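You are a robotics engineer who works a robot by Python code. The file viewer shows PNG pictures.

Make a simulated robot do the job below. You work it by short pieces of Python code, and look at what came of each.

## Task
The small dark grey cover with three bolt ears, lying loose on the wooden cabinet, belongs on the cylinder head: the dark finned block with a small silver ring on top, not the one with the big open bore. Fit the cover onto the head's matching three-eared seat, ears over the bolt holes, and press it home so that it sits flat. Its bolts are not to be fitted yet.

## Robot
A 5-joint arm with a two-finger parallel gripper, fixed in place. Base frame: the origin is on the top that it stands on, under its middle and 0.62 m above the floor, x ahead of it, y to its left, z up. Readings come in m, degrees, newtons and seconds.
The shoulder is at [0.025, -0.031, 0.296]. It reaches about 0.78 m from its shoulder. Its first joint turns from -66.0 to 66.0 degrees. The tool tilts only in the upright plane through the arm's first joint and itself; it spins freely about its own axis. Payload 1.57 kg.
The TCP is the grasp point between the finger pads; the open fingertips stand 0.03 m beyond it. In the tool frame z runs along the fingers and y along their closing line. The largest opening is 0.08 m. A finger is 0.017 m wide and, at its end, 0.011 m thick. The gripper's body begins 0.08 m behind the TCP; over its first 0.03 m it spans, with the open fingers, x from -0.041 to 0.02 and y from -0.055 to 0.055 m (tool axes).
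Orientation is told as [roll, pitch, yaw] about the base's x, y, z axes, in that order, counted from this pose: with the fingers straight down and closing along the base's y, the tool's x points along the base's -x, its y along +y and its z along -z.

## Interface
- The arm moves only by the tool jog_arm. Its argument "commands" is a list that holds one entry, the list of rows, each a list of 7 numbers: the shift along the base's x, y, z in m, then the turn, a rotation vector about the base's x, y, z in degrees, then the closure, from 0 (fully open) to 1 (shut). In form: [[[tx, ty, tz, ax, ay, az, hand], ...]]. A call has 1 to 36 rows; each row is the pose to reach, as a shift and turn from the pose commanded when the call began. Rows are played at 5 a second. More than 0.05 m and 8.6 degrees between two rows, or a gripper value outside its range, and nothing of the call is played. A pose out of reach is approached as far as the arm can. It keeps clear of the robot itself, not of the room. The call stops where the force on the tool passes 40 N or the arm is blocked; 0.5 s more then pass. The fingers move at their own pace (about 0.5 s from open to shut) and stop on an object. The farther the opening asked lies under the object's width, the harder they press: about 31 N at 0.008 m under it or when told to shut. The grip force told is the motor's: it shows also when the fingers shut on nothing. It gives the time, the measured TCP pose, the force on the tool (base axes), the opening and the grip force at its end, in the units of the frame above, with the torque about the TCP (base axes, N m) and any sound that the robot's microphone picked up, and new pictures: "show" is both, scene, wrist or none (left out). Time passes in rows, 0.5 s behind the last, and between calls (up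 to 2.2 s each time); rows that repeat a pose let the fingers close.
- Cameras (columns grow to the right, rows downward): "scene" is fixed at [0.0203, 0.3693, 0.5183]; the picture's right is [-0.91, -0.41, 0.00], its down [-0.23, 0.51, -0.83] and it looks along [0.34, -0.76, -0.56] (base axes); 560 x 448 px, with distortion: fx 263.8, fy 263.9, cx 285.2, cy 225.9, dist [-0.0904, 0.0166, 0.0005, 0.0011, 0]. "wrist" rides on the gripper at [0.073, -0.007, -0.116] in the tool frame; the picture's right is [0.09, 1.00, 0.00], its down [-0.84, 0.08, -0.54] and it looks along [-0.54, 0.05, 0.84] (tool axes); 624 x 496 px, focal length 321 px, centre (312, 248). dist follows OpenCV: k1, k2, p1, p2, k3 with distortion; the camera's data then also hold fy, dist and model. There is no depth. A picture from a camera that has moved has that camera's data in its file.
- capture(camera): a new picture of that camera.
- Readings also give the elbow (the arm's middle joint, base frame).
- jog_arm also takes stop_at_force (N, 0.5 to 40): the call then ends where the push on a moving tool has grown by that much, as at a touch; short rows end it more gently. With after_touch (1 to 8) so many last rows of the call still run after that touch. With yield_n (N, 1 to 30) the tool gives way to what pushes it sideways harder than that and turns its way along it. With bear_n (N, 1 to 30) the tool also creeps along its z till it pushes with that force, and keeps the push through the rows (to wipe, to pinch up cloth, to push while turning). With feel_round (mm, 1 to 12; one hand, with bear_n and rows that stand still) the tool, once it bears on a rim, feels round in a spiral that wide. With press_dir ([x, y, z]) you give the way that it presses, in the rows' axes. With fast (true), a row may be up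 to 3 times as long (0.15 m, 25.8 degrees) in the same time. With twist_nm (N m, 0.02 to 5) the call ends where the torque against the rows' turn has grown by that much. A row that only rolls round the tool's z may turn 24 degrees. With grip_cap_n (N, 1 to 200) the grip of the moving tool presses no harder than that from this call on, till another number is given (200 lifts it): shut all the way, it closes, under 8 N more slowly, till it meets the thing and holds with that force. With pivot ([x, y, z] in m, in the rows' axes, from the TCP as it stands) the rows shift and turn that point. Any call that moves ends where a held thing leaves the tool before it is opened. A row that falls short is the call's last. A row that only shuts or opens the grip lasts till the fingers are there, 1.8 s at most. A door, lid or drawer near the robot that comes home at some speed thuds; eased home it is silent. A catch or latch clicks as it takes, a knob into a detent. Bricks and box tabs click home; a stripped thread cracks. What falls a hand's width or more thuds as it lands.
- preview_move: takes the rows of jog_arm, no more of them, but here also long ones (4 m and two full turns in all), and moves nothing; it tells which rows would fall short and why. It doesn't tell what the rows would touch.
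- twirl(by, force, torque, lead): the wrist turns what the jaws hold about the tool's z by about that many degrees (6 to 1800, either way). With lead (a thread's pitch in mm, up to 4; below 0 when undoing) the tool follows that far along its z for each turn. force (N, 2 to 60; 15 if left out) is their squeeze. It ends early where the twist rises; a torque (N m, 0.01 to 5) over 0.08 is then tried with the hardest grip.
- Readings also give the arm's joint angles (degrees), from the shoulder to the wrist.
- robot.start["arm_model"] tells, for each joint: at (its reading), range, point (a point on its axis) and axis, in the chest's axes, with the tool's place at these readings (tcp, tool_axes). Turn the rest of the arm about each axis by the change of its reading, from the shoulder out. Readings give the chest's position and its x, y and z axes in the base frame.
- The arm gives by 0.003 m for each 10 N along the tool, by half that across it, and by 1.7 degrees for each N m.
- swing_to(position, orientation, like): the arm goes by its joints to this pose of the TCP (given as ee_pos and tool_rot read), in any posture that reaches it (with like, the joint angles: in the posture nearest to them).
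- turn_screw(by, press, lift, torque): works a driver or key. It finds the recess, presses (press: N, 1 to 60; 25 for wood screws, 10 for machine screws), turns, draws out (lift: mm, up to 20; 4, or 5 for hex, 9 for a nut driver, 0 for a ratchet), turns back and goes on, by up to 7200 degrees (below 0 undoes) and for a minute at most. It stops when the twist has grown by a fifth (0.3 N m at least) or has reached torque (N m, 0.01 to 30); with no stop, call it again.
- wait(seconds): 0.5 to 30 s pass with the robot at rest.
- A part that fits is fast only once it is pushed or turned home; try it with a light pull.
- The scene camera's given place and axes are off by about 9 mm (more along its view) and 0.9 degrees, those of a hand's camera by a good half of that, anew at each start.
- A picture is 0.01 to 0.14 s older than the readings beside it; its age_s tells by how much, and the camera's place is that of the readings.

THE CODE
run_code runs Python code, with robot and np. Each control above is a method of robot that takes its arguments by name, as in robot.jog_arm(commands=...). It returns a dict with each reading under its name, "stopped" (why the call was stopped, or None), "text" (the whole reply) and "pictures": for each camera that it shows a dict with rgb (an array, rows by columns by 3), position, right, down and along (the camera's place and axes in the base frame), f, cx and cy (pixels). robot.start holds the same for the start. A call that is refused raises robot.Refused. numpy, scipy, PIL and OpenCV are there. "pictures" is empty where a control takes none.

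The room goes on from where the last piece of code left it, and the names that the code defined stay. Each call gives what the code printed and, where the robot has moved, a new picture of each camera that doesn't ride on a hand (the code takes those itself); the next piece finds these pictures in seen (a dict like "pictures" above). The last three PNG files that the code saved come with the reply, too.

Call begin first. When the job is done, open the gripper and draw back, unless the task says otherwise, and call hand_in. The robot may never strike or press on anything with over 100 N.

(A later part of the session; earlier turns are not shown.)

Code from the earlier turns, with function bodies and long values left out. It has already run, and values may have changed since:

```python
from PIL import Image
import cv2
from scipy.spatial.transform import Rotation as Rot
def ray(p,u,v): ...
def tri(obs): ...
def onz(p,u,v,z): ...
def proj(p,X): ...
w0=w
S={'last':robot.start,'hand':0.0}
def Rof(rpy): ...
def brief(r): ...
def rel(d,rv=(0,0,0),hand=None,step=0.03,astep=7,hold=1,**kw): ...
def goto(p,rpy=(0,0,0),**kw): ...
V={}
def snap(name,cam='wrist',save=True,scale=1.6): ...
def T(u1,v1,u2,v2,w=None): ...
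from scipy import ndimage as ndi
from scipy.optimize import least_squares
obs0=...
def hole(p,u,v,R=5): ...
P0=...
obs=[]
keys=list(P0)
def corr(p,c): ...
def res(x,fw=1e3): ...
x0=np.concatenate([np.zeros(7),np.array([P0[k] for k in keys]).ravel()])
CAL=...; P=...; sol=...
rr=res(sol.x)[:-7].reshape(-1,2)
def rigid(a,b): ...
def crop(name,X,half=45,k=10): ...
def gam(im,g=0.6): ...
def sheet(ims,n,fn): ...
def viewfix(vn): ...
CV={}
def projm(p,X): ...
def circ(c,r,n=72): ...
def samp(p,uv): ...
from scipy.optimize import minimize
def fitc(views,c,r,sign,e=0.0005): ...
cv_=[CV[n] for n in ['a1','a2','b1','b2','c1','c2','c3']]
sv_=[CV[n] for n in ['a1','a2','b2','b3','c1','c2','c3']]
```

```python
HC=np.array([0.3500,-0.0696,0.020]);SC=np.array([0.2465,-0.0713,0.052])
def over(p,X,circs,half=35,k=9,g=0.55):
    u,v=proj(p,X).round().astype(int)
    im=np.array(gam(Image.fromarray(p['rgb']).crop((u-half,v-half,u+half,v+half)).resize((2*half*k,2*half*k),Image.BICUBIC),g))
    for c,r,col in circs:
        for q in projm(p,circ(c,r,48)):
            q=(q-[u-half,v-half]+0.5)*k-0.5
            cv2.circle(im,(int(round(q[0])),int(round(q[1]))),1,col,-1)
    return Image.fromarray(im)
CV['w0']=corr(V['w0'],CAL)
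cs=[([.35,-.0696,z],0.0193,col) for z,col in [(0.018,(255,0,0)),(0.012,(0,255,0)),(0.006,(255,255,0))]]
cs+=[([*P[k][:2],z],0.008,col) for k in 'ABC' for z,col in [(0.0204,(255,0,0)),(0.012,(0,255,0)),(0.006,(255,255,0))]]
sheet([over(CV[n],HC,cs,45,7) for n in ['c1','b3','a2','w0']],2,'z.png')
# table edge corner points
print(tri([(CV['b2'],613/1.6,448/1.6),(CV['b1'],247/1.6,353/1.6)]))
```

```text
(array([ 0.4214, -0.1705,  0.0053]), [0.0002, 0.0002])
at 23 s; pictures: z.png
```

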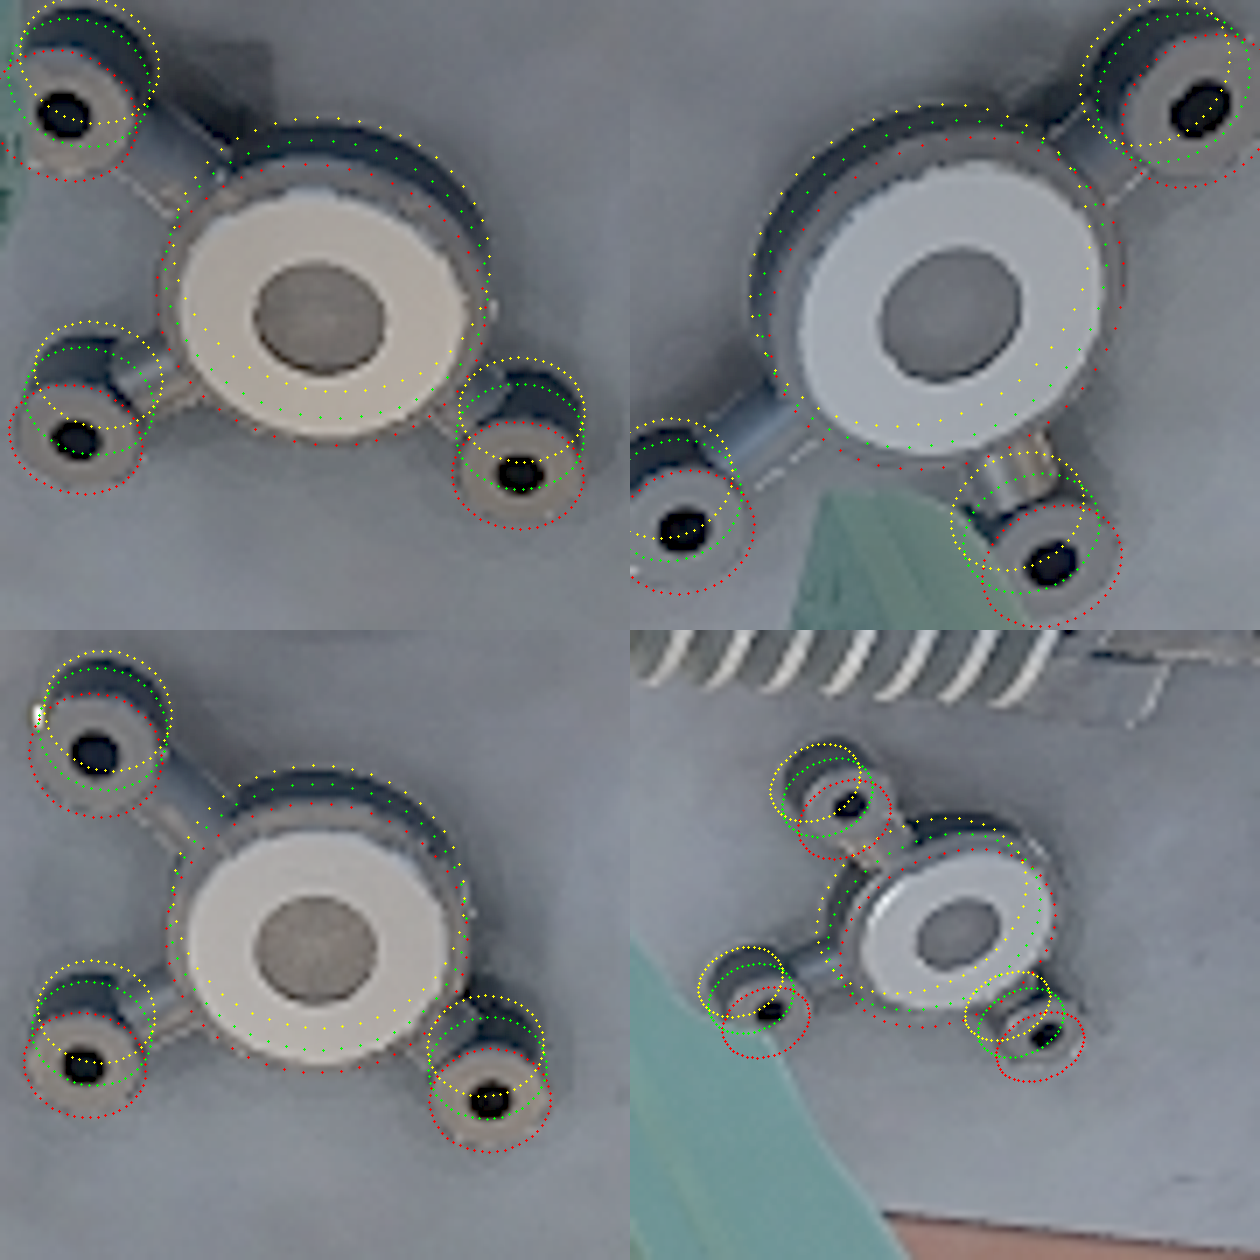

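```python
def plane(p,a,b):
    o,d1=ray(p,a[0]/1.6,a[1]/1.6);_,d2=ray(p,b[0]/1.6,b[1]/1.6);n=np.cross(d1,d2);n/=np.linalg.norm(n);return n,n@o
n1,d1=plane(CV['b2'],(40,383),(240,398));n2,d2=plane(CV['c3'],(790,101),(990,120))
for x in (0.22,0.2465,0.27):
    print(x,np.linalg.solve(np.array([n1[1:],n2[1:]]),[d1-n1[0]*x,d2-n2[0]*x]))
p=CV['c3']
Rt=Rof(p['rot']).as_matrix()@np.diag([-1,1,-1])
def totool(X): return Rt.T@(X-np.array(p['ee']))
print('cam in tool',totool(p['position']))
def fing(u,v,xt=0.0085):
    o,d=ray(p,u/1.6,v/1.6);o=totool(o);d=Rt.T@d;return o+d*(xt-o[0])/d[0]
for uv in [(367,311),(335,310),(295,364),(275,367),(225,435),(135,558),(628,335),(655,337),(693,398),(713,403),(838,607)]: print(uv,fing(*uv))
im=Image.fromarray(V['c2']['rgb'])
sheet([gam(im.crop((130,170,260,330)).resize((650,800),Image.BICUBIC)),gam(im.crop((360,185,490,345)).resize((650,800),Image.BICUBIC))],2,'z.png')
sheet([gam(crop(n,HC,55,6)) for n in ['b1','c3']],2,'z2.png')
```

```text
0.22 [-0.1122  0.0753]
0.2465 [-0.1114  0.0757]
0.27 [-0.1107  0.0761]
cam in tool [ 0.0741 -0.0061 -0.1236]
(367, 311) [ 0.0085 -0.0389  0.0181]
(335, 310) [ 0.0085 -0.0479  0.0167]
(295, 364) [ 0.0085 -0.0488 -0.0158]
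(275, 367) [ 0.0085 -0.0527 -0.018 ]
(225, 435) [ 0.0085 -0.0526 -0.0444]
(135, 558) [ 0.0085 -0.0525 -0.0739]
(628, 335) [0.0085 0.0404 0.0193]
(655, 337) [0.0085 0.049  0.0198]
(693, 398) [ 0.0085  0.0499 -0.0145]
(713, 403) [ 0.0085  0.0546 -0.0161]
(838, 607) [ 0.0085  0.0541 -0.0738]
at 23 s; pictures: z.png, z2.png
```

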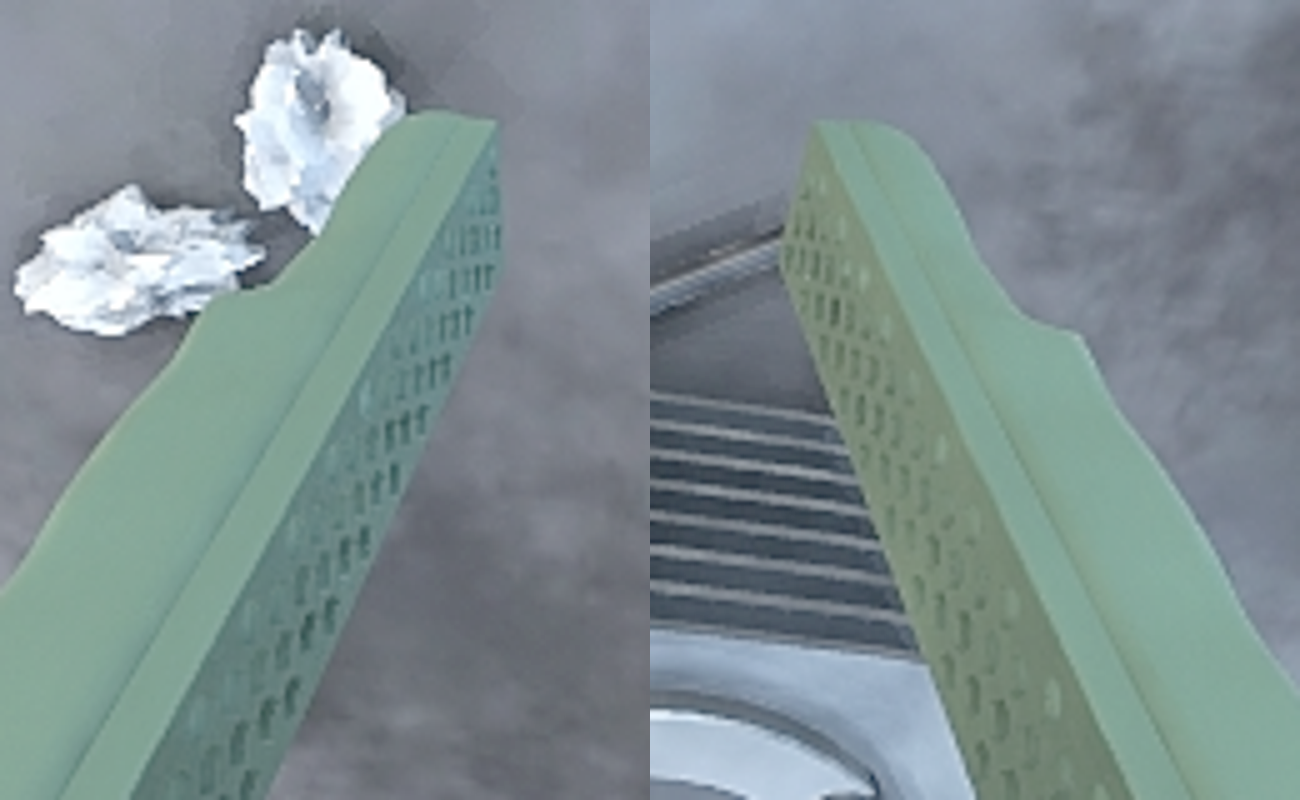

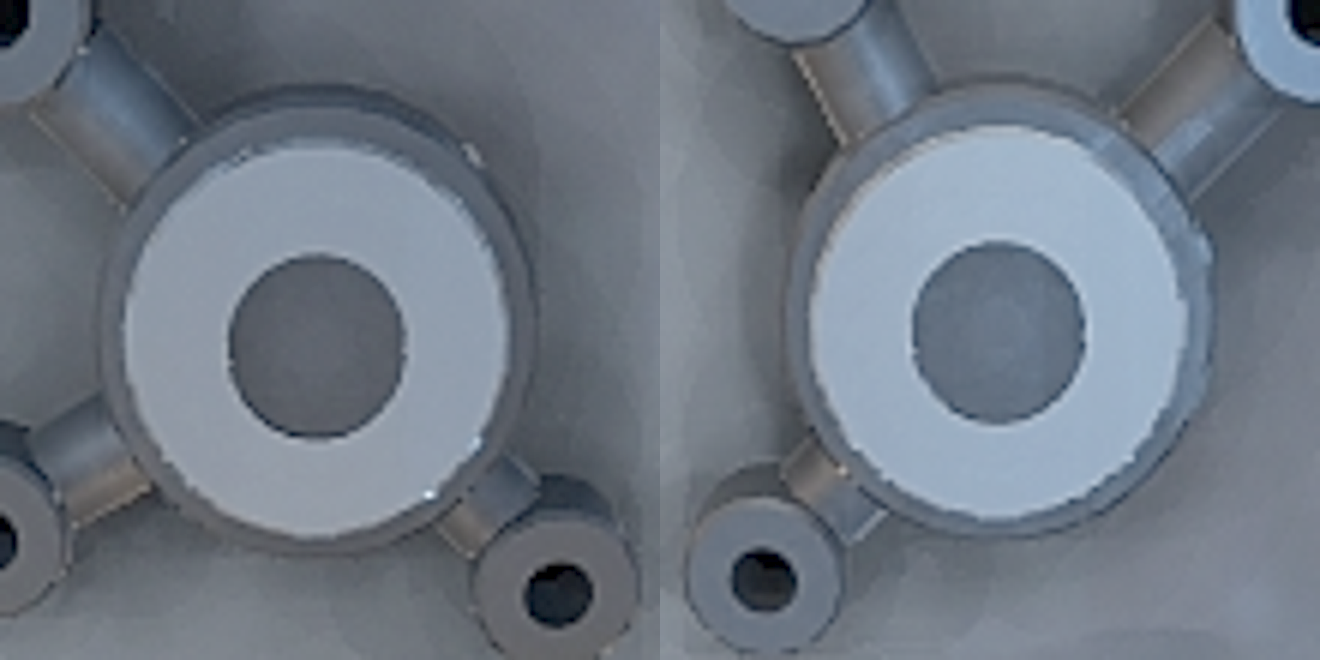

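```python
goto([0.35,-0.05,0.13],(0,0,90))
goto([0.35,-0.0696,0.13],(0,0,0))
goto([0.35,-0.0696,0.13],(0,0,-91.6),hand=1.0)
goto([0.35,-0.0696,0.065],(0,0,-91.6),hold=3)
goto([0.35,-0.0696,0.062],(0,0,-91.6),hold=3)
snap('d0')
r=rel([0,0,-0.02],step=0.001,stop_at_force=2.5,hold=0)
print(r['text'])
snap('d1')
```

```text
t 24.5 pos [0.3494, -0.0491, 0.131] rot [0.0, 0.0, 89.8] F [0.2, -0.3, 0.9] T [0.01, -0.01, 0.0] w 0.0799 ff 0.1 stop None
t 27.5 pos [0.3509, -0.0699, 0.1288] rot [0.0, -0.2, -0.2] F [-0.3, 0.0, 0.8] T [-0.04, 0.03, -0.03] w 0.0799 ff 0.0 stop None
t 30.7 pos [0.3497, -0.0695, 0.1307] rot [-0.4, 0.0, -91.6] F [0.6, -0.4, 0.0] T [0.01, -0.03, -0.01] w 0.0 ff 23.9 stop None
t 32.0 pos [0.3485, -0.0703, 0.064] rot [0.4, 0.0, -91.5] F [0.5, 0.0, 0.5] T [0.0, -0.01, 0.03] w 0.0 ff 24.5 stop None
t 32.9 pos [0.351, -0.0683, 0.0628] rot [-0.2, 0.0, -91.5] F [-0.4, -0.2, 0.1] T [0.0, 0.0, -0.02] w 0.0 ff 23.9 stop None
t 37.3 pos [0.3509, -0.0692, 0.0428] rot [-0.2, 0.0, -91.5] F [-0.4, -0.5, 0.4] T [0.0, -0.02, -0.03] w 0.0 ff 24.1 stop None
time: 37.3
ee_pos: [0.3509, -0.0692, 0.0428]
tool_rot: [-0.2, 0.0, -91.5]
contact_force: [-0.4, -0.5, 0.4]
ft_torque: [0.0, -0.02, -0.03]
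width: 0.0
finger_force: 24.1
joint angles: [11.1, 29.5, 0.0, 120.7, 0.0, 29.8, 80.5]
elbow: [0.184, -0.0382, 0.5061]
joints allow a turn about the tool's z of: [90.0, -250.0]
chest position: [0.0009, 0.0004, 0.2954]
chest axes: [[1.0, 0.0, 0.0], [0.0, 1.0, 0.0], [0.0, 0.0, 1.0]]
at 37 s; pictures: scene, d0.png, d1.png
```

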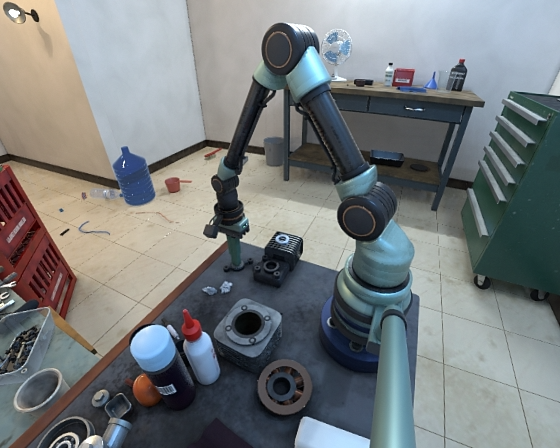

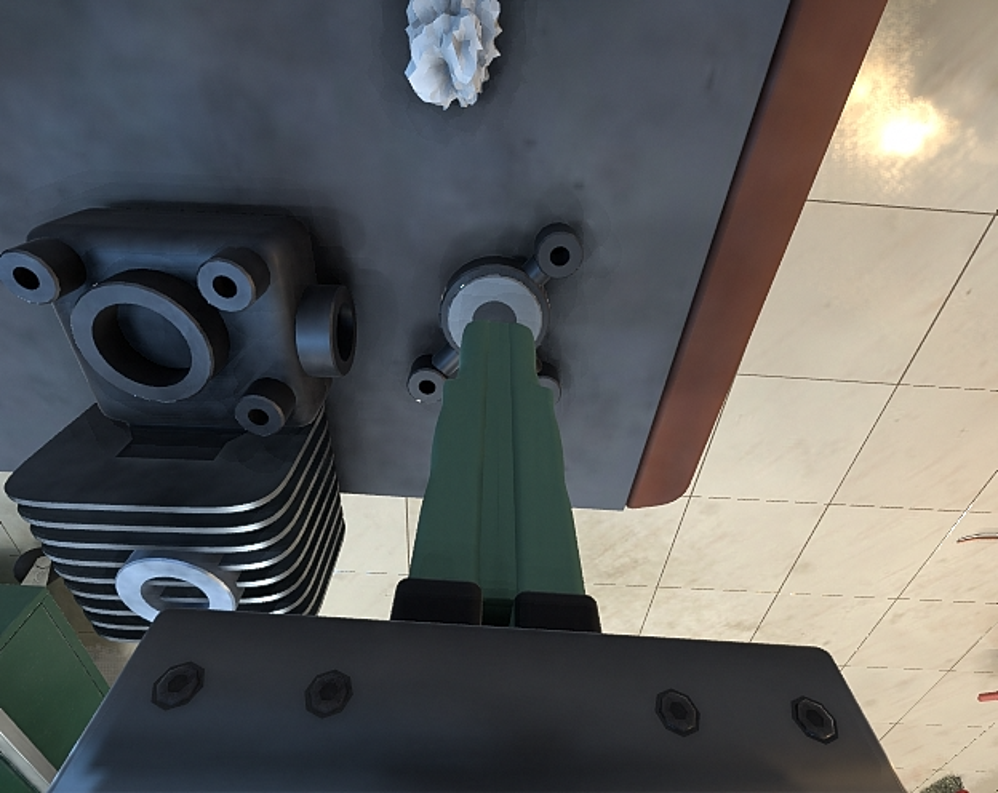

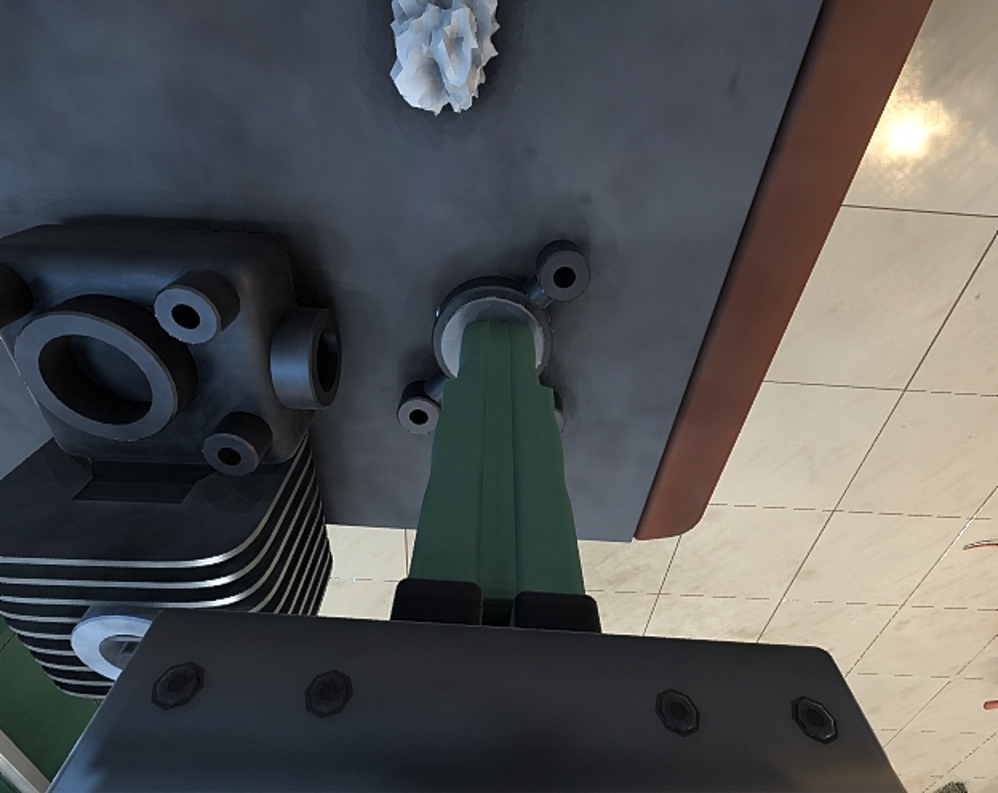

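```python
r=rel([0,0,-0.012],step=0.0006,stop_at_force=2.5,hold=0)
print(r['text'])
r=robot.wait(seconds=1);brief(r);S['last']=r
snap('d2')
```

```text
t 39.0 pos [0.3515, -0.0683, 0.0399] rot [-0.2, 0.0, -91.5] F [-0.7, -0.4, -0.7] T [0.0, -0.01, 0.02] w 0.0 ff 23.9 stop stopped in row 6: the force on the tool changed by as much as was asked; the commanded pose now lies on the row's line, as far along as the tool got
time: 39.0
ee_pos: [0.3515, -0.0683, 0.0399]
tool_rot: [-0.2, 0.0, -91.5]
contact_force: [-0.7, -0.4, -0.7]
ft_torque: [0.0, -0.01, 0.02]
width: 0.0
finger_force: 23.9
joint angles: [11.1, 29.9, 0.0, 120.7, 0.0, 29.5, 80.5]
elbow: [0.1892, -0.0363, 0.5061]
joints allow a turn about the tool's z of: [90.0, -250.0]
chest position: [0.0009, 0.0004, 0.2954]
chest axes: [[1.0, 0.0, 0.0], [0.0, 1.0, 0.0], [0.0, 0.0, 1.0]]
stopped in row 6: the force on the tool changed by as much as was asked; the commanded pose now lies on the row's line, as far along as the tool got
t 40.0 pos [0.3515, -0.0683, 0.0399] rot [-0.2, 0.0, -91.5] F [1.0, -0.3, -0.7] T [-0.07, -0.02, -0.01] w 0.0 ff 24.0 stop None
at 40 s; pictures: scene, d2.png
```

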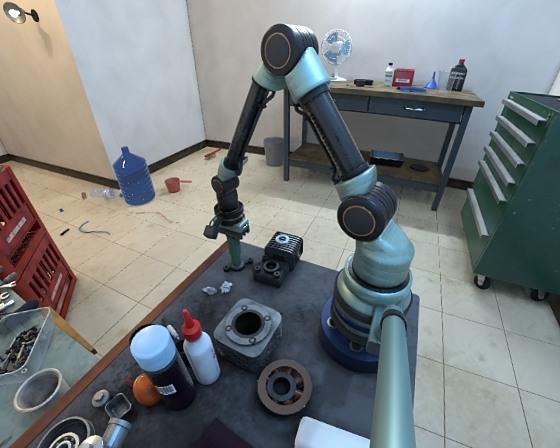

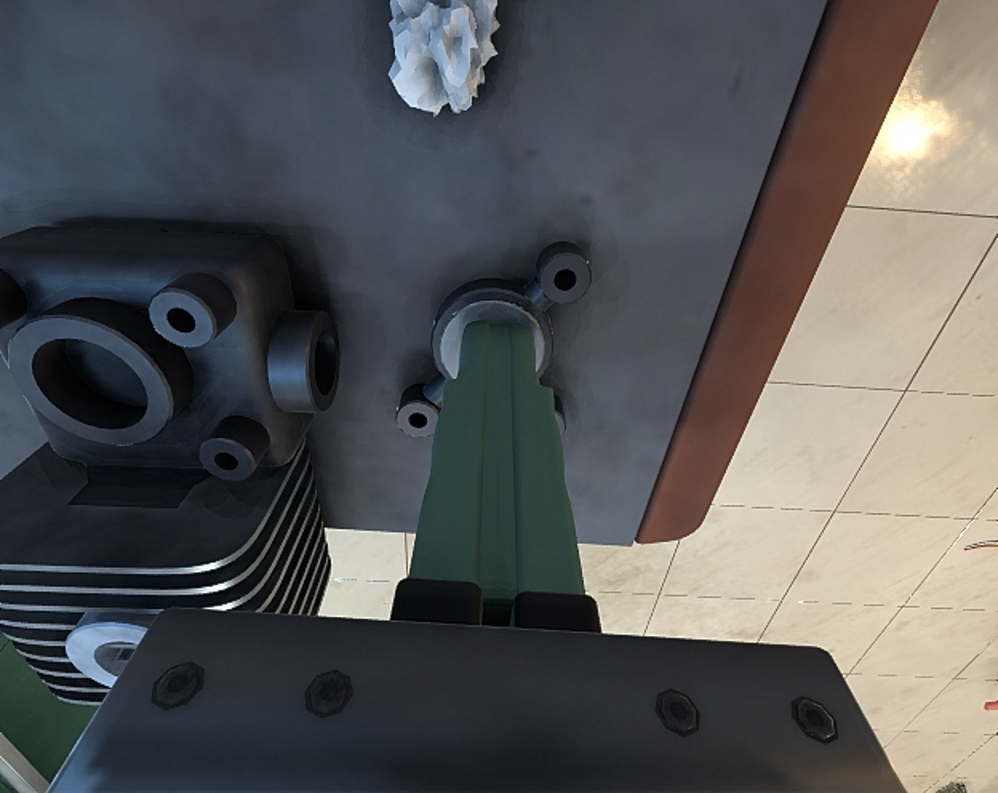

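```python
r=rel([0,0,-0.001],step=0.0005,hold=4)
r=rel([0,0,-0.001],step=0.0005,hold=4)
r=rel([0,0,0.025],hold=1)
r=rel([0,0,0.0],hand=0.35,hold=4)
snap('d3')
```

```text
t 41.2 pos [0.3515, -0.0683, 0.0399] rot [-0.2, 0.0, -91.5] F [-1.6, -0.3, 3.0] T [0.0, 0.03, 0.01] w 0.0 ff 24.1 stop None
t 42.5 pos [0.3515, -0.0683, 0.0399] rot [-0.2, 0.0, -91.5] F [-1.1, -0.2, 5.6] T [-0.01, 0.01, 0.0] w 0.0 ff 23.5 stop None
t 43.3 pos [0.3507, -0.0674, 0.0634] rot [-0.2, 0.0, -91.5] F [0.2, 0.2, -0.3] T [0.0, 0.0, -0.01] w 0.0 ff 24.4 stop None
t 45.0 pos [0.3507, -0.0675, 0.0633] rot [-0.2, 0.0, -91.5] F [0.2, -0.6, 0.8] T [0.03, 0.0, -0.02] w 0.052 ff 0.1 stop None
at 45 s; pictures: scene, d3.png
```

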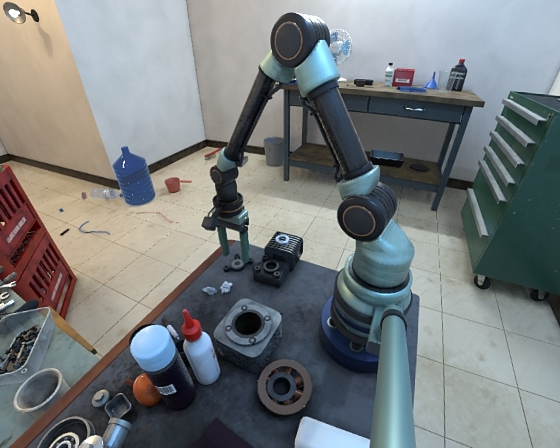

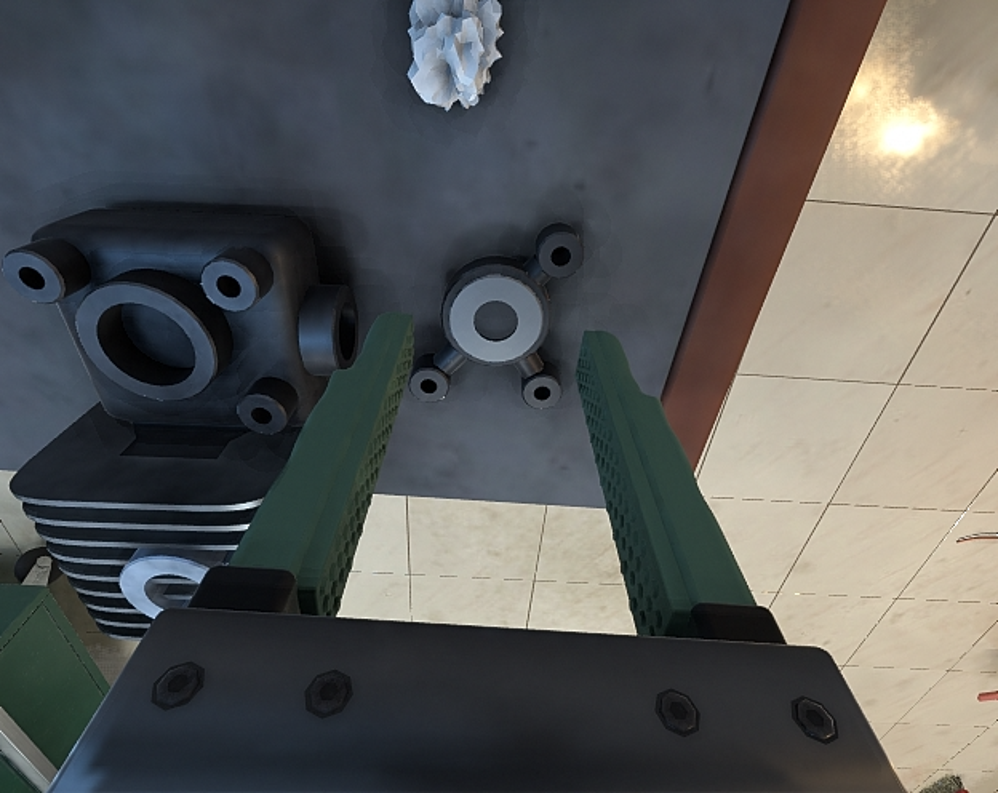

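```python
COV={k:P[k]-HC for k in 'ABC'}   # cover pattern in its lying orientation
def findholes(p,pts):
    out={}
    for k,X in pts.items():
        u,v=proj(p,X);dep=(X-p['position'])@p['along'];R=int(round(321*0.0052/dep))
        g=ndi.gaussian_filter(p['rgb'].astype(float).mean(2),1.5)
        sc=g-ndi.gaussian_filter(g,3.5)
        ui,vi=int(round(u)),int(round(v));n=5
        sub=sc[vi-n:vi+n+1,ui-n:ui+n+1];j,i=np.unravel_index(sub.argmin(),sub.shape)
        uu,vv,rad=hole(p,ui-n+i,vi-n+j,R);uu,vv,rad=hole(p,uu,vv,R)
        out[k]=(uu,vv,rad*dep/321*1000)
    return out
def fitpat(p,h,pat,c0,yaw0,freez=True):
    def f(x):
        R=Rot.from_euler('z',x[3],degrees=True)
        return np.concatenate([proj(p,x[:3]+R.apply(pat[k]))-h[k][:2] for k in h]+[[(x[2]-c0[2])/0.001*(0.1 if freez else 10)]])
    s=least_squares(f,[*c0,yaw0],x_scale=[1e-3]*3+[1]);return s.x,s.fun
p=corr(V['d3'],CAL);h=findholes(p,{k:P[k] for k in 'ABC'});print(h);x,f=fitpat(p,h,COV,HC,0,False);print(x,f)
goto([x[0],x[1],0.048],(0,0,-91.6),hold=3,step=0.01)
p=corr(snap('d4'),CAL);h=findholes(p,{k:P[k] for k in 'ABC'});print(h);x,f=fitpat(p,h,COV,HC,0,False);print(x,f)
```

```text
{'A': (np.float64(267.52831346883033), np.float64(241.17599140377908), np.float64(2.885499841618487)), 'B': (np.float64(338.5208922615642), np.float64(245.506264841196), np.float64(2.8645322818778145)), 'C': (np.float64(350.2682006810423), np.float64(159.9123756793005), np.float64(3.191374361280993))}
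[ 0.3495 -0.0704  0.02    0.0654] [ 0.0264 -0.0172 -0.025   0.1768 -0.0016 -0.1189 -0.0061]
t 46.1 pos [0.351, -0.0719, 0.0483] rot [-0.2, 0.0, -91.5] F [0.1, -0.4, -0.7] T [0.0, 0.03, 0.03] w 0.052 ff 0.0 stop None
{'A': (np.float64(264.86115890009745), np.float64(251.044938164959), np.float64(2.8795294808461933)), 'B': (np.float64(341.3184372643919), np.float64(255.6267895048684), np.float64(2.8409276358689515)), 'C': (np.float64(354.57450608205215), np.float64(164.06303826057078), np.float64(3.191083936494765))}
[ 0.3496 -0.0693  0.02    0.0209] [-0.1097  0.1121  0.0133  0.2451  0.081  -0.2406 -0.0234]
at 46 s; pictures: scene, d4.png
```

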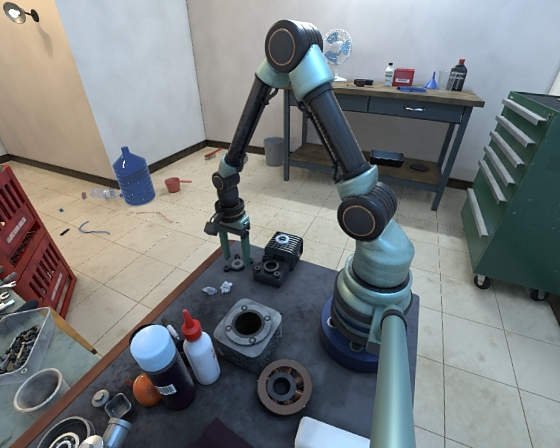

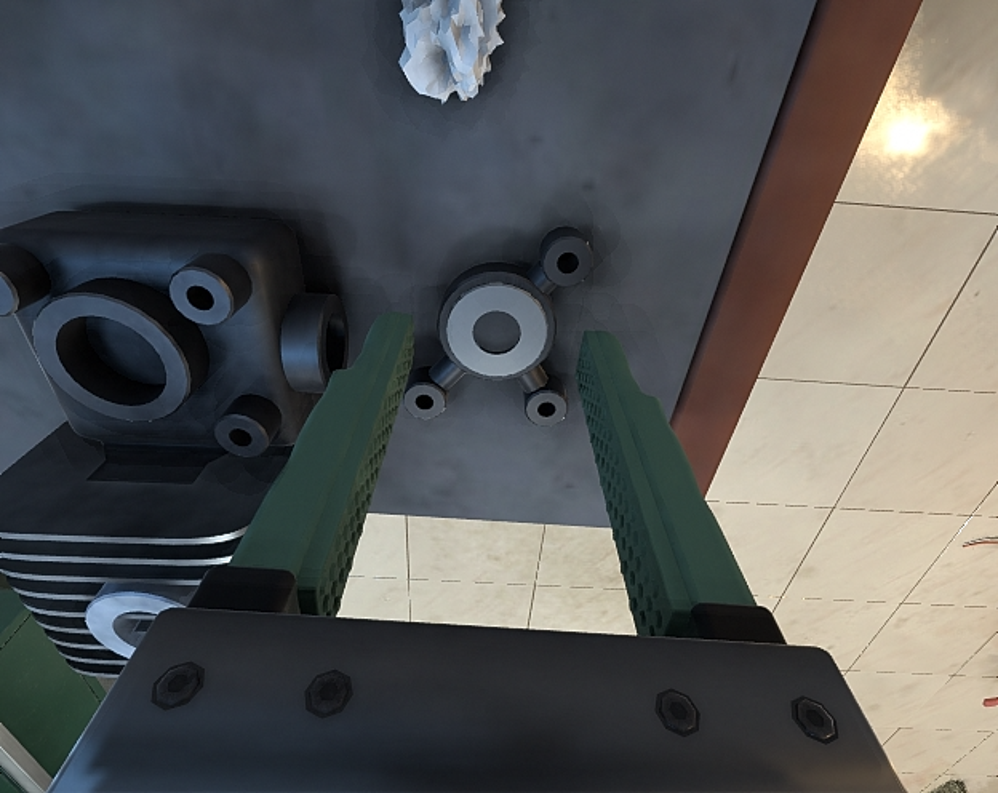

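```python
rel([-0.001,0.002,-0.019],step=0.003,hold=3,stop_at_force=4)
p=corr(snap('d5'),CAL);h=findholes(p,{k:P[k] for k in 'ABC'});print(h);x,f=fitpat(p,h,COV,HC,0,False);print(x,f)
```

```text
t 48.4 pos [0.349, -0.0702, 0.0292] rot [-0.2, 0.0, -91.5] F [0.0, -1.1, 0.2] T [-0.03, 0.02, 0.01] w 0.052 ff 0.0 stop stopped in row 9: the force on the tool changed by as much as was asked; the commanded pose now lies on the row's line, as far along as the tool got
{'A': (np.float64(261.8867309349722), np.float64(273.6631389832001), np.float64(2.8214652086651513)), 'B': (np.float64(344.90314879990416), np.float64(278.5149497174586), np.float64(2.8066849923454003)), 'C': (np.float64(360.3942217839445), np.float64(182.39550255425166), np.float64(3.16741407165569))}
[ 0.3494 -0.069   0.02    0.0103] [ 0.015   0.018  -0.0434  0.2476  0.0229 -0.184  -0.0154]
at 48 s; pictures: scene, d5.png
```

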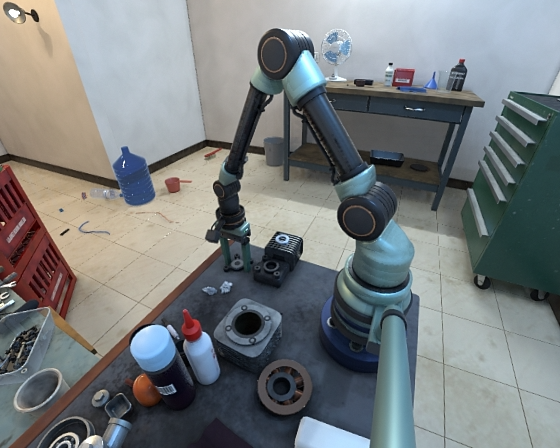

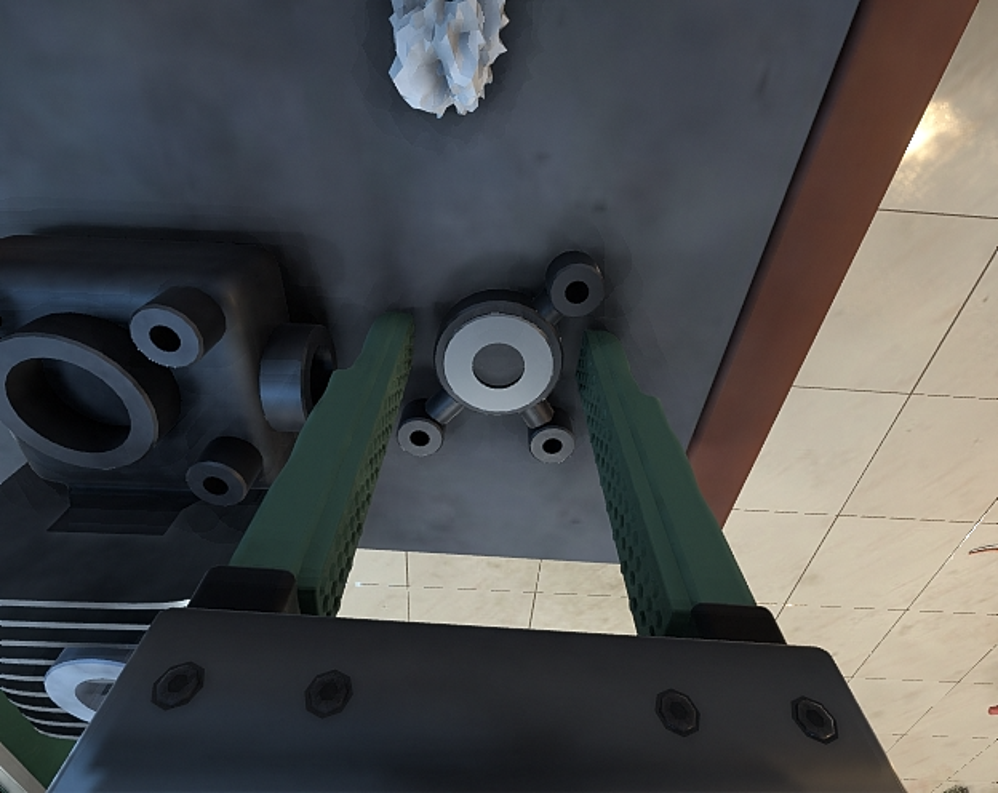

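```python
rel([0.0,0.0005,0.0017],hold=3)
rel([0,0,0],hand=1.0,hold=8,grip_cap_n=25)
p=corr(snap('e0'),CAL);h=findholes(p,{k:P[k] for k in 'ABC'});print(h);x,f=fitpat(p,h,COV,HC,0,False);print(x,f)
```

```text
t 49.2 pos [0.35, -0.0685, 0.0327] rot [-0.2, 0.0, -91.5] F [0.1, -0.1, -1.0] T [-0.01, 0.04, -0.01] w 0.052 ff 0.1 stop None
t 51.8 pos [0.3499, -0.0686, 0.0327] rot [-0.2, 0.0, -91.5] F [-0.1, 0.1, 0.4] T [0.06, 0.03, 0.02] w 0.0372 ff 23.3 stop None
{'A': (np.float64(264.06196704801584), np.float64(273.81481399918994), np.float64(1.6885813593419305)), 'B': (np.float64(343.2114774703219), np.float64(277.8735271453579), np.float64(2.788840930789676)), 'C': (np.float64(358.4032920481423), np.float64(182.6584220381691), np.float64(3.1300790174912927))}
[ 0.3489 -0.069   0.02    0.7107] [-1.876   0.451   1.5945  0.5648  0.2362 -0.4691 -0.1582]
at 52 s; pictures: scene, e0.png
```

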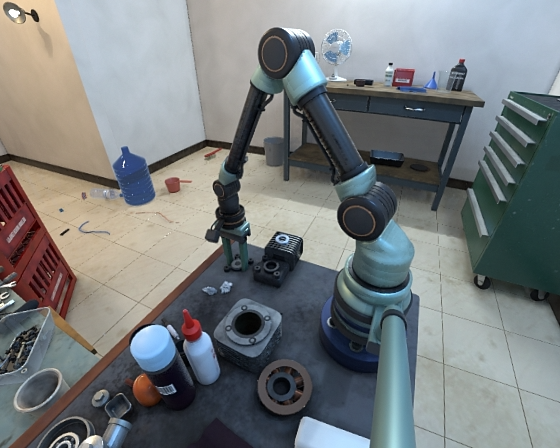

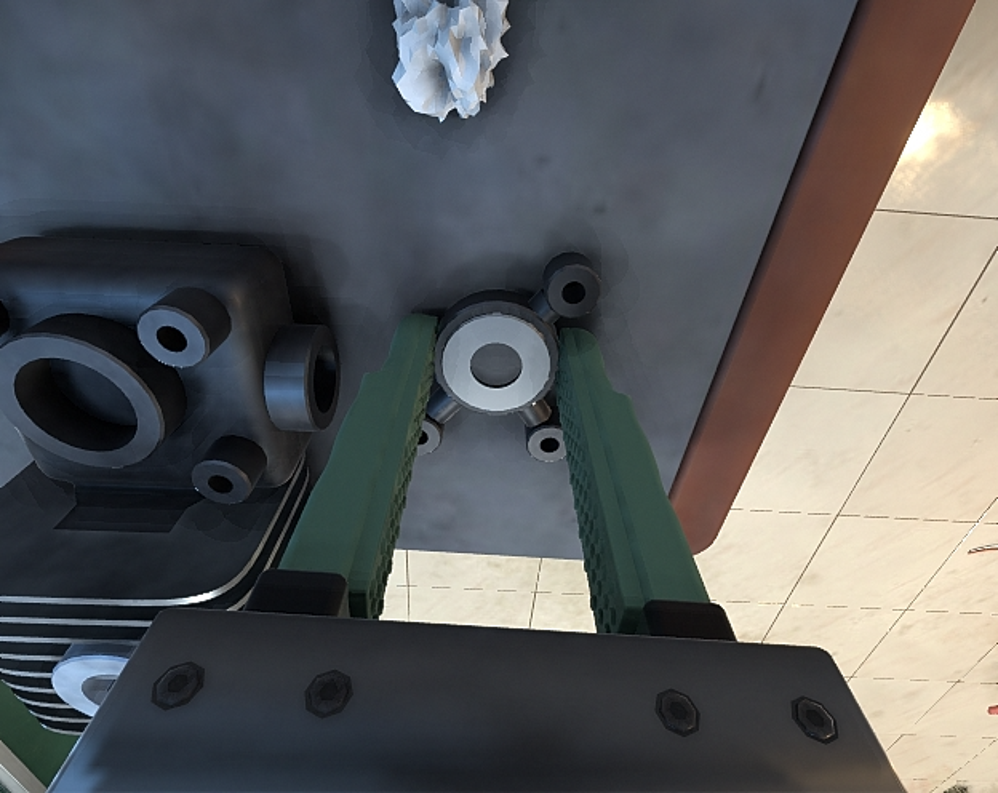

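```python
rel([0,0,0.02],step=0.005,hold=2)
snap('e1',save=False)
rel([0,0,0.08],step=0.02,hold=3)
snap('e2')
sheet([gam(Image.fromarray(V[n]['rgb']).crop((240,140,390,310)).resize((600,680),Image.BICUBIC)) for n in ['e0','e2']],2,'z.png')
sc=robot.capture(camera='scene')['pictures']['scene'];u,v=proj(sc,np.array(S['last']['ee_pos'])-[0,0,0.03]).round().astype(int)
gam(Image.fromarray(sc['rgb']).crop((u-40,v-40,u+40,v+40)).resize((800,800),Image.BICUBIC)).save('s.png')
```

```text
t 53.1 pos [0.3499, -0.0691, 0.0513] rot [-0.2, 0.0, -91.5] F [-0.2, -0.2, -0.7] T [0.02, 0.03, 0.02] w 0.0372 ff 23.6 stop None
t 54.6 pos [0.3502, -0.0686, 0.1311] rot [0.3, 0.0, -91.6] F [0.3, -0.6, 0.4] T [0.01, -0.01, -0.02] w 0.0059 ff 0.1 stop stopped in row 6: the held thing left the tool; the commanded pose is now the measured one
at 55 s; pictures: scene, e2.png, z.png, s.png
```

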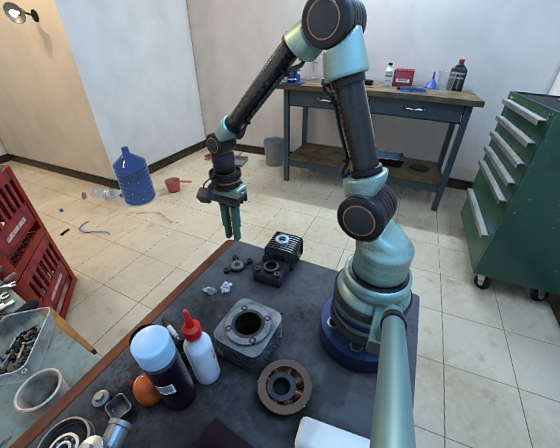

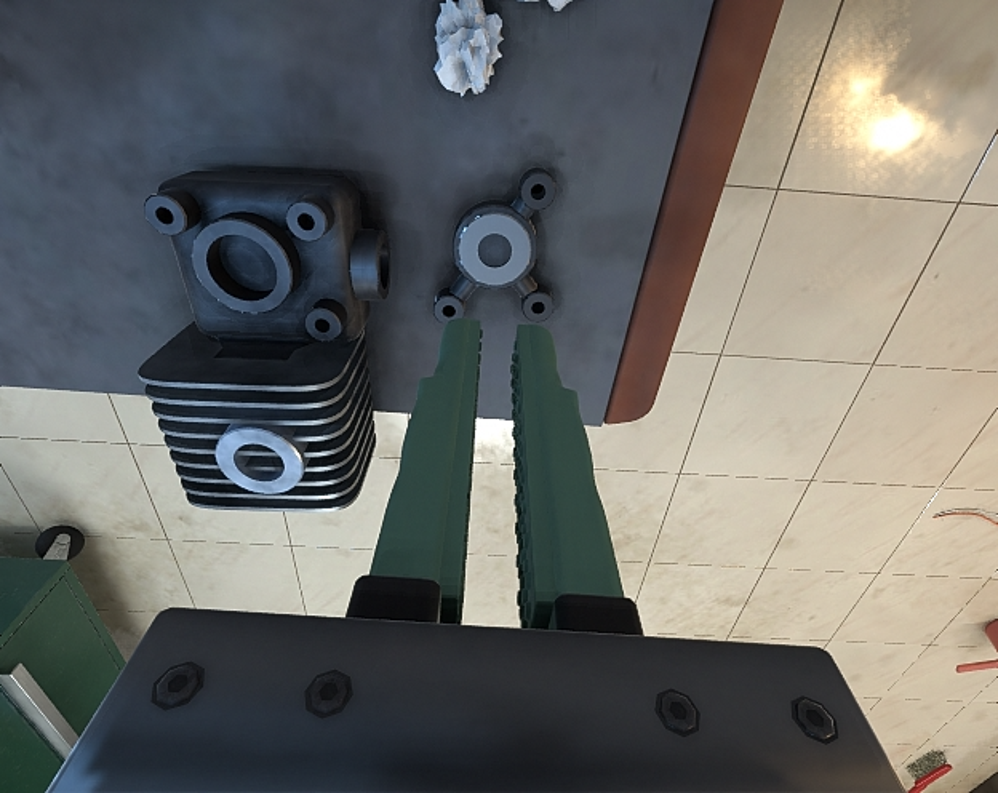

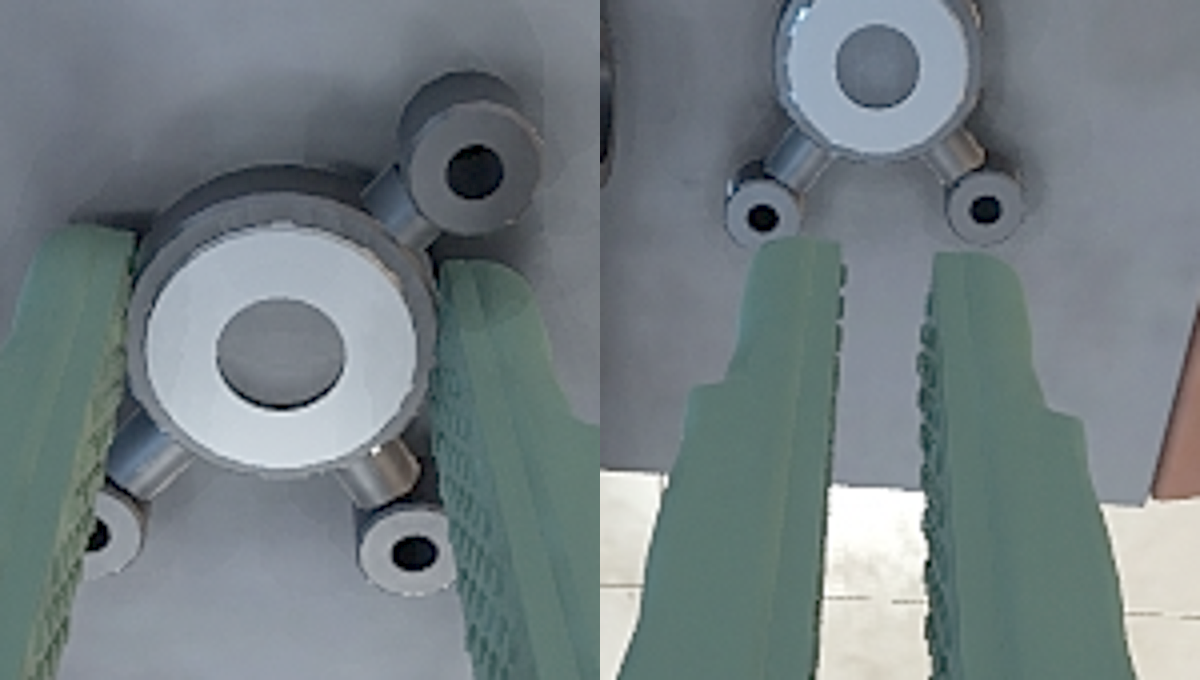

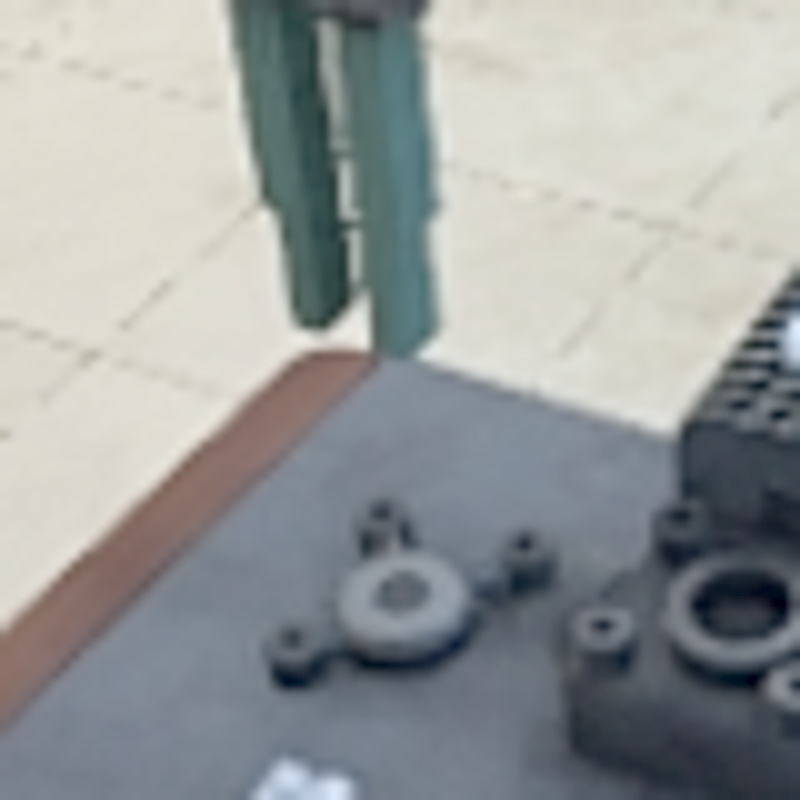

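```python
sheet([gam(Image.fromarray(V[n]['rgb']).crop((240,140,390,310)).resize((600,680),Image.BICUBIC)) for n in ['e0','e1']],2,'z.png')
print(S['last']['text'])
p=corr(V['e2'],CAL)
pts={k:onz(p,u/1.6,v/1.6,0.0204) for k,(u,v) in dict(A=(448,310),B=(537,308),C=(539,190)).items()}
h=findholes(p,pts);x,f=fitpat(p,h,COV,HC,0,False);print(x,f)
```

```text
time: 54.6
ee_pos: [0.3502, -0.0686, 0.1311]
tool_rot: [0.3, 0.0, -91.6]
contact_force: [0.3, -0.6, 0.4]
mean force: [-1.04, 0.11, 0.75]
ft_torque: [0.01, -0.01, -0.02]
width: 0.0059
finger_force: 0.1
joint angles: [11.2, 13.6, 0.0, 120.9, 0.0, 45.4, 80.4]
elbow: [0.1204, -0.0237, 0.5418]
joints allow a turn about the tool's z of: [90.0, -250.0]
chest position: [0.0009, 0.0004, 0.2954]
chest axes: [[1.0, 0.0, 0.0], [0.0, 1.0, 0.0], [0.0, 0.0, 1.0]]
stopped in row 6: the held thing left the tool; the commanded pose is now the measured one
[ 0.3486 -0.0652  0.02    6.498 ] [-0.1367  0.1089  0.0725  0.1163  0.0559 -0.1645 -0.0092]
at 55 s; pictures: z.png
```

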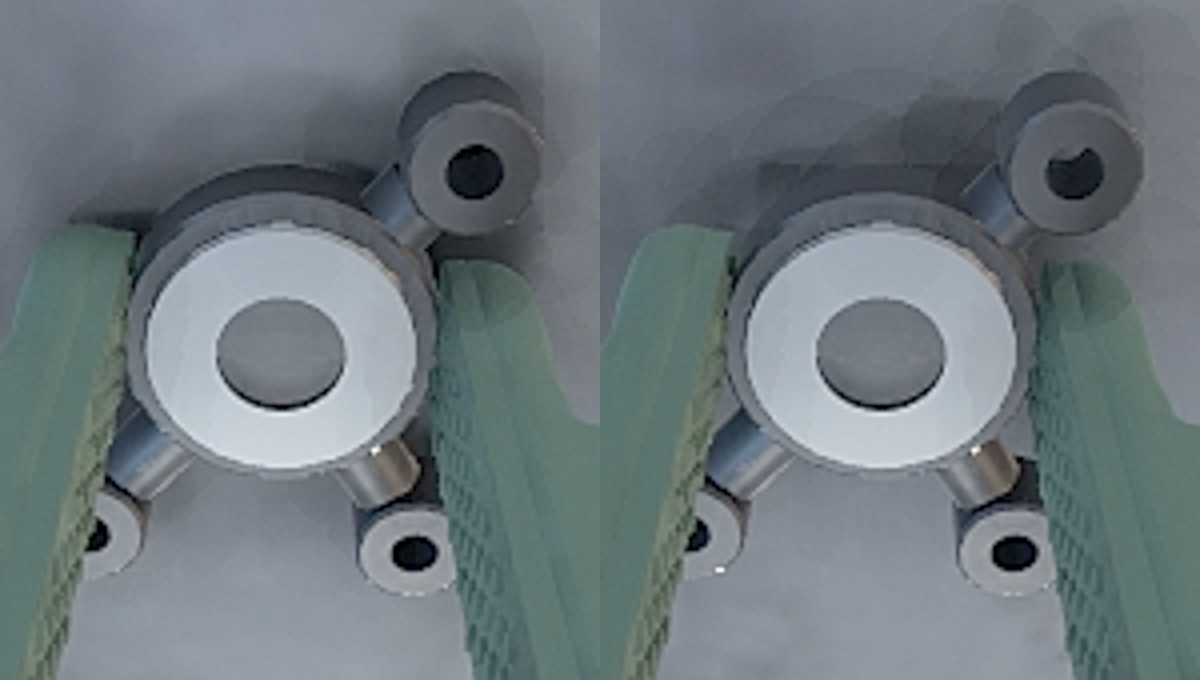

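```python
print([ (n,V[n]['age_s']) for n in ['e0','e1','e2','d5','d2']])
def campos(name,ks):
    p=corr(V[name],CAL);h=findholes(p,{k:P[k] for k in ks})
    def f(d):
        q=dict(p);q['position']=p['position']+d
        return np.concatenate([proj(q,P[k])-h[k][:2] for k in h])
    s=least_squares(f,np.zeros(3));return np.array(V[name]['ee'])+s.x,s.fun
for n,ks in [('d1',['A','C','s2','s3']),('d2',['A','C','s2','s3']),('d5',['A','B','C','s2','s3']),('e0',['s2','s3'])]: print(n,V[n]['ee'],campos(n,ks))
for box in [(272,195,348,260),(340,160,378,200),(328,265,352,290)]:
    a=cv2.cvtColor(V['e0']['rgb'],cv2.COLOR_RGB2GRAY)[box[1]:box[3],box[0]:box[2]].astype(np.float32)
    b=cv2.cvtColor(V['e1']['rgb'],cv2.COLOR_RGB2GRAY)[box[1]:box[3],box[0]:box[2]].astype(np.float32)
    print(cv2.findTransformECC(a,b,np.eye(2,3,dtype=np.float32),cv2.MOTION_TRANSLATION)[1][:,2])
p=corr(V['e0'],CAL)
for uv in [(437,316),(562,329)]:
    o,d=ray(p,uv[0]/1.6,uv[1]/1.6); print([ (z,o+d*(z-o[2])/d[2]) for z in (0.008,0.012)])
```

```text
[('e0', 0.021), ('e1', 0.023), ('e2', 0.023), ('d5', 0.05), ('d2', 0.035)]
d1 [0.3509, -0.0692, 0.0428] (array([ 0.351 , -0.0682,  0.0431]), array([ 0.1259,  0.2879, -0.0329,  0.3163, -0.0066, -0.331 , -0.0642,
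       -0.1547]))
d2 [0.3515, -0.0683, 0.0399] (array([ 0.3515, -0.0684,  0.0401]), array([ 0.0708,  0.4396,  0.0951,  0.6734,  0.0668, -0.5567, -0.2313,
       -0.3596]))
d5 [0.349, -0.0702, 0.0292] (array([ 0.3495, -0.0704,  0.0294]), array([ 0.1729,  0.4368, -0.0564,  0.6647, -0.0093,  0.5592,  0.1351,
       -0.7848, -0.2494, -0.4956]))
e0 [0.3499, -0.0686, 0.0327] (array([ 0.3502, -0.0683,  0.0338]), array([ 0.0879, -0.0293, -0.1058,  0.0353]))
[-0.0078  0.0296]
[-0.2559  0.3049]
[0.0253 0.018 ]
[(0.008, array([ 0.3296, -0.0597,  0.008 ])), (0.012, array([ 0.33  , -0.0579,  0.012 ]))]
[(0.008, array([ 0.3686, -0.061 ,  0.008 ])), (0.012, array([ 0.368 , -0.0592,  0.012 ]))]
at 55 s; pictures: none, as the robot has not moved
```

```python
rel([0,0,0],hand=0.35,hold=3)
goto([0.3486,-0.0652,0.055],(0,0,-85.1),hold=3,step=0.02)
def covpose(name,x):
    p=corr(snap(name),CAL);R=Rot.from_euler('z',x[3],degrees=True)
    h=findholes(p,{k:x[:3]+R.apply(COV[k]) for k in 'ABC'});x,f=fitpat(p,h,COV,[x[0],x[1],0.02],x[3],False);print('cover',x,f);return x
x=covpose('f0',x)
goto([x[0],x[1],0.038],(0,0,-91.6+x[3]),hold=3,step=0.005)
x=covpose('f1',x)
```

```text
t 56.0 pos [0.3502, -0.0687, 0.1306] rot [0.2, 0.0, -91.6] F [0.6, 0.0, 0.3] T [-0.01, 0.0, -0.02] w 0.0516 ff 0.0 stop None
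t 57.5 pos [0.3478, -0.0663, 0.0561] rot [-0.1, 0.0, -85.0] F [-0.3, -0.1, 0.0] T [-0.03, 0.04, 0.01] w 0.0516 ff 0.0 stop None
cover [ 0.3479 -0.0661  0.02    6.4265] [ 0.049   0.0109 -0.0618  0.0565  0.0105 -0.0536 -0.0013]
t 59.0 pos [0.349, -0.066, 0.0363] rot [-0.1, 0.0, -85.0] F [-0.5, -0.6, -0.3] T [0.0, -0.02, -0.02] w 0.0516 ff 0.0 stop None
cover [ 0.3469 -0.0652  0.02    6.4597] [-0.6938  0.6236  0.2133  0.7174  0.4004 -0.8444 -0.1139]
at 59 s; pictures: scene, f0.png, f1.png
```

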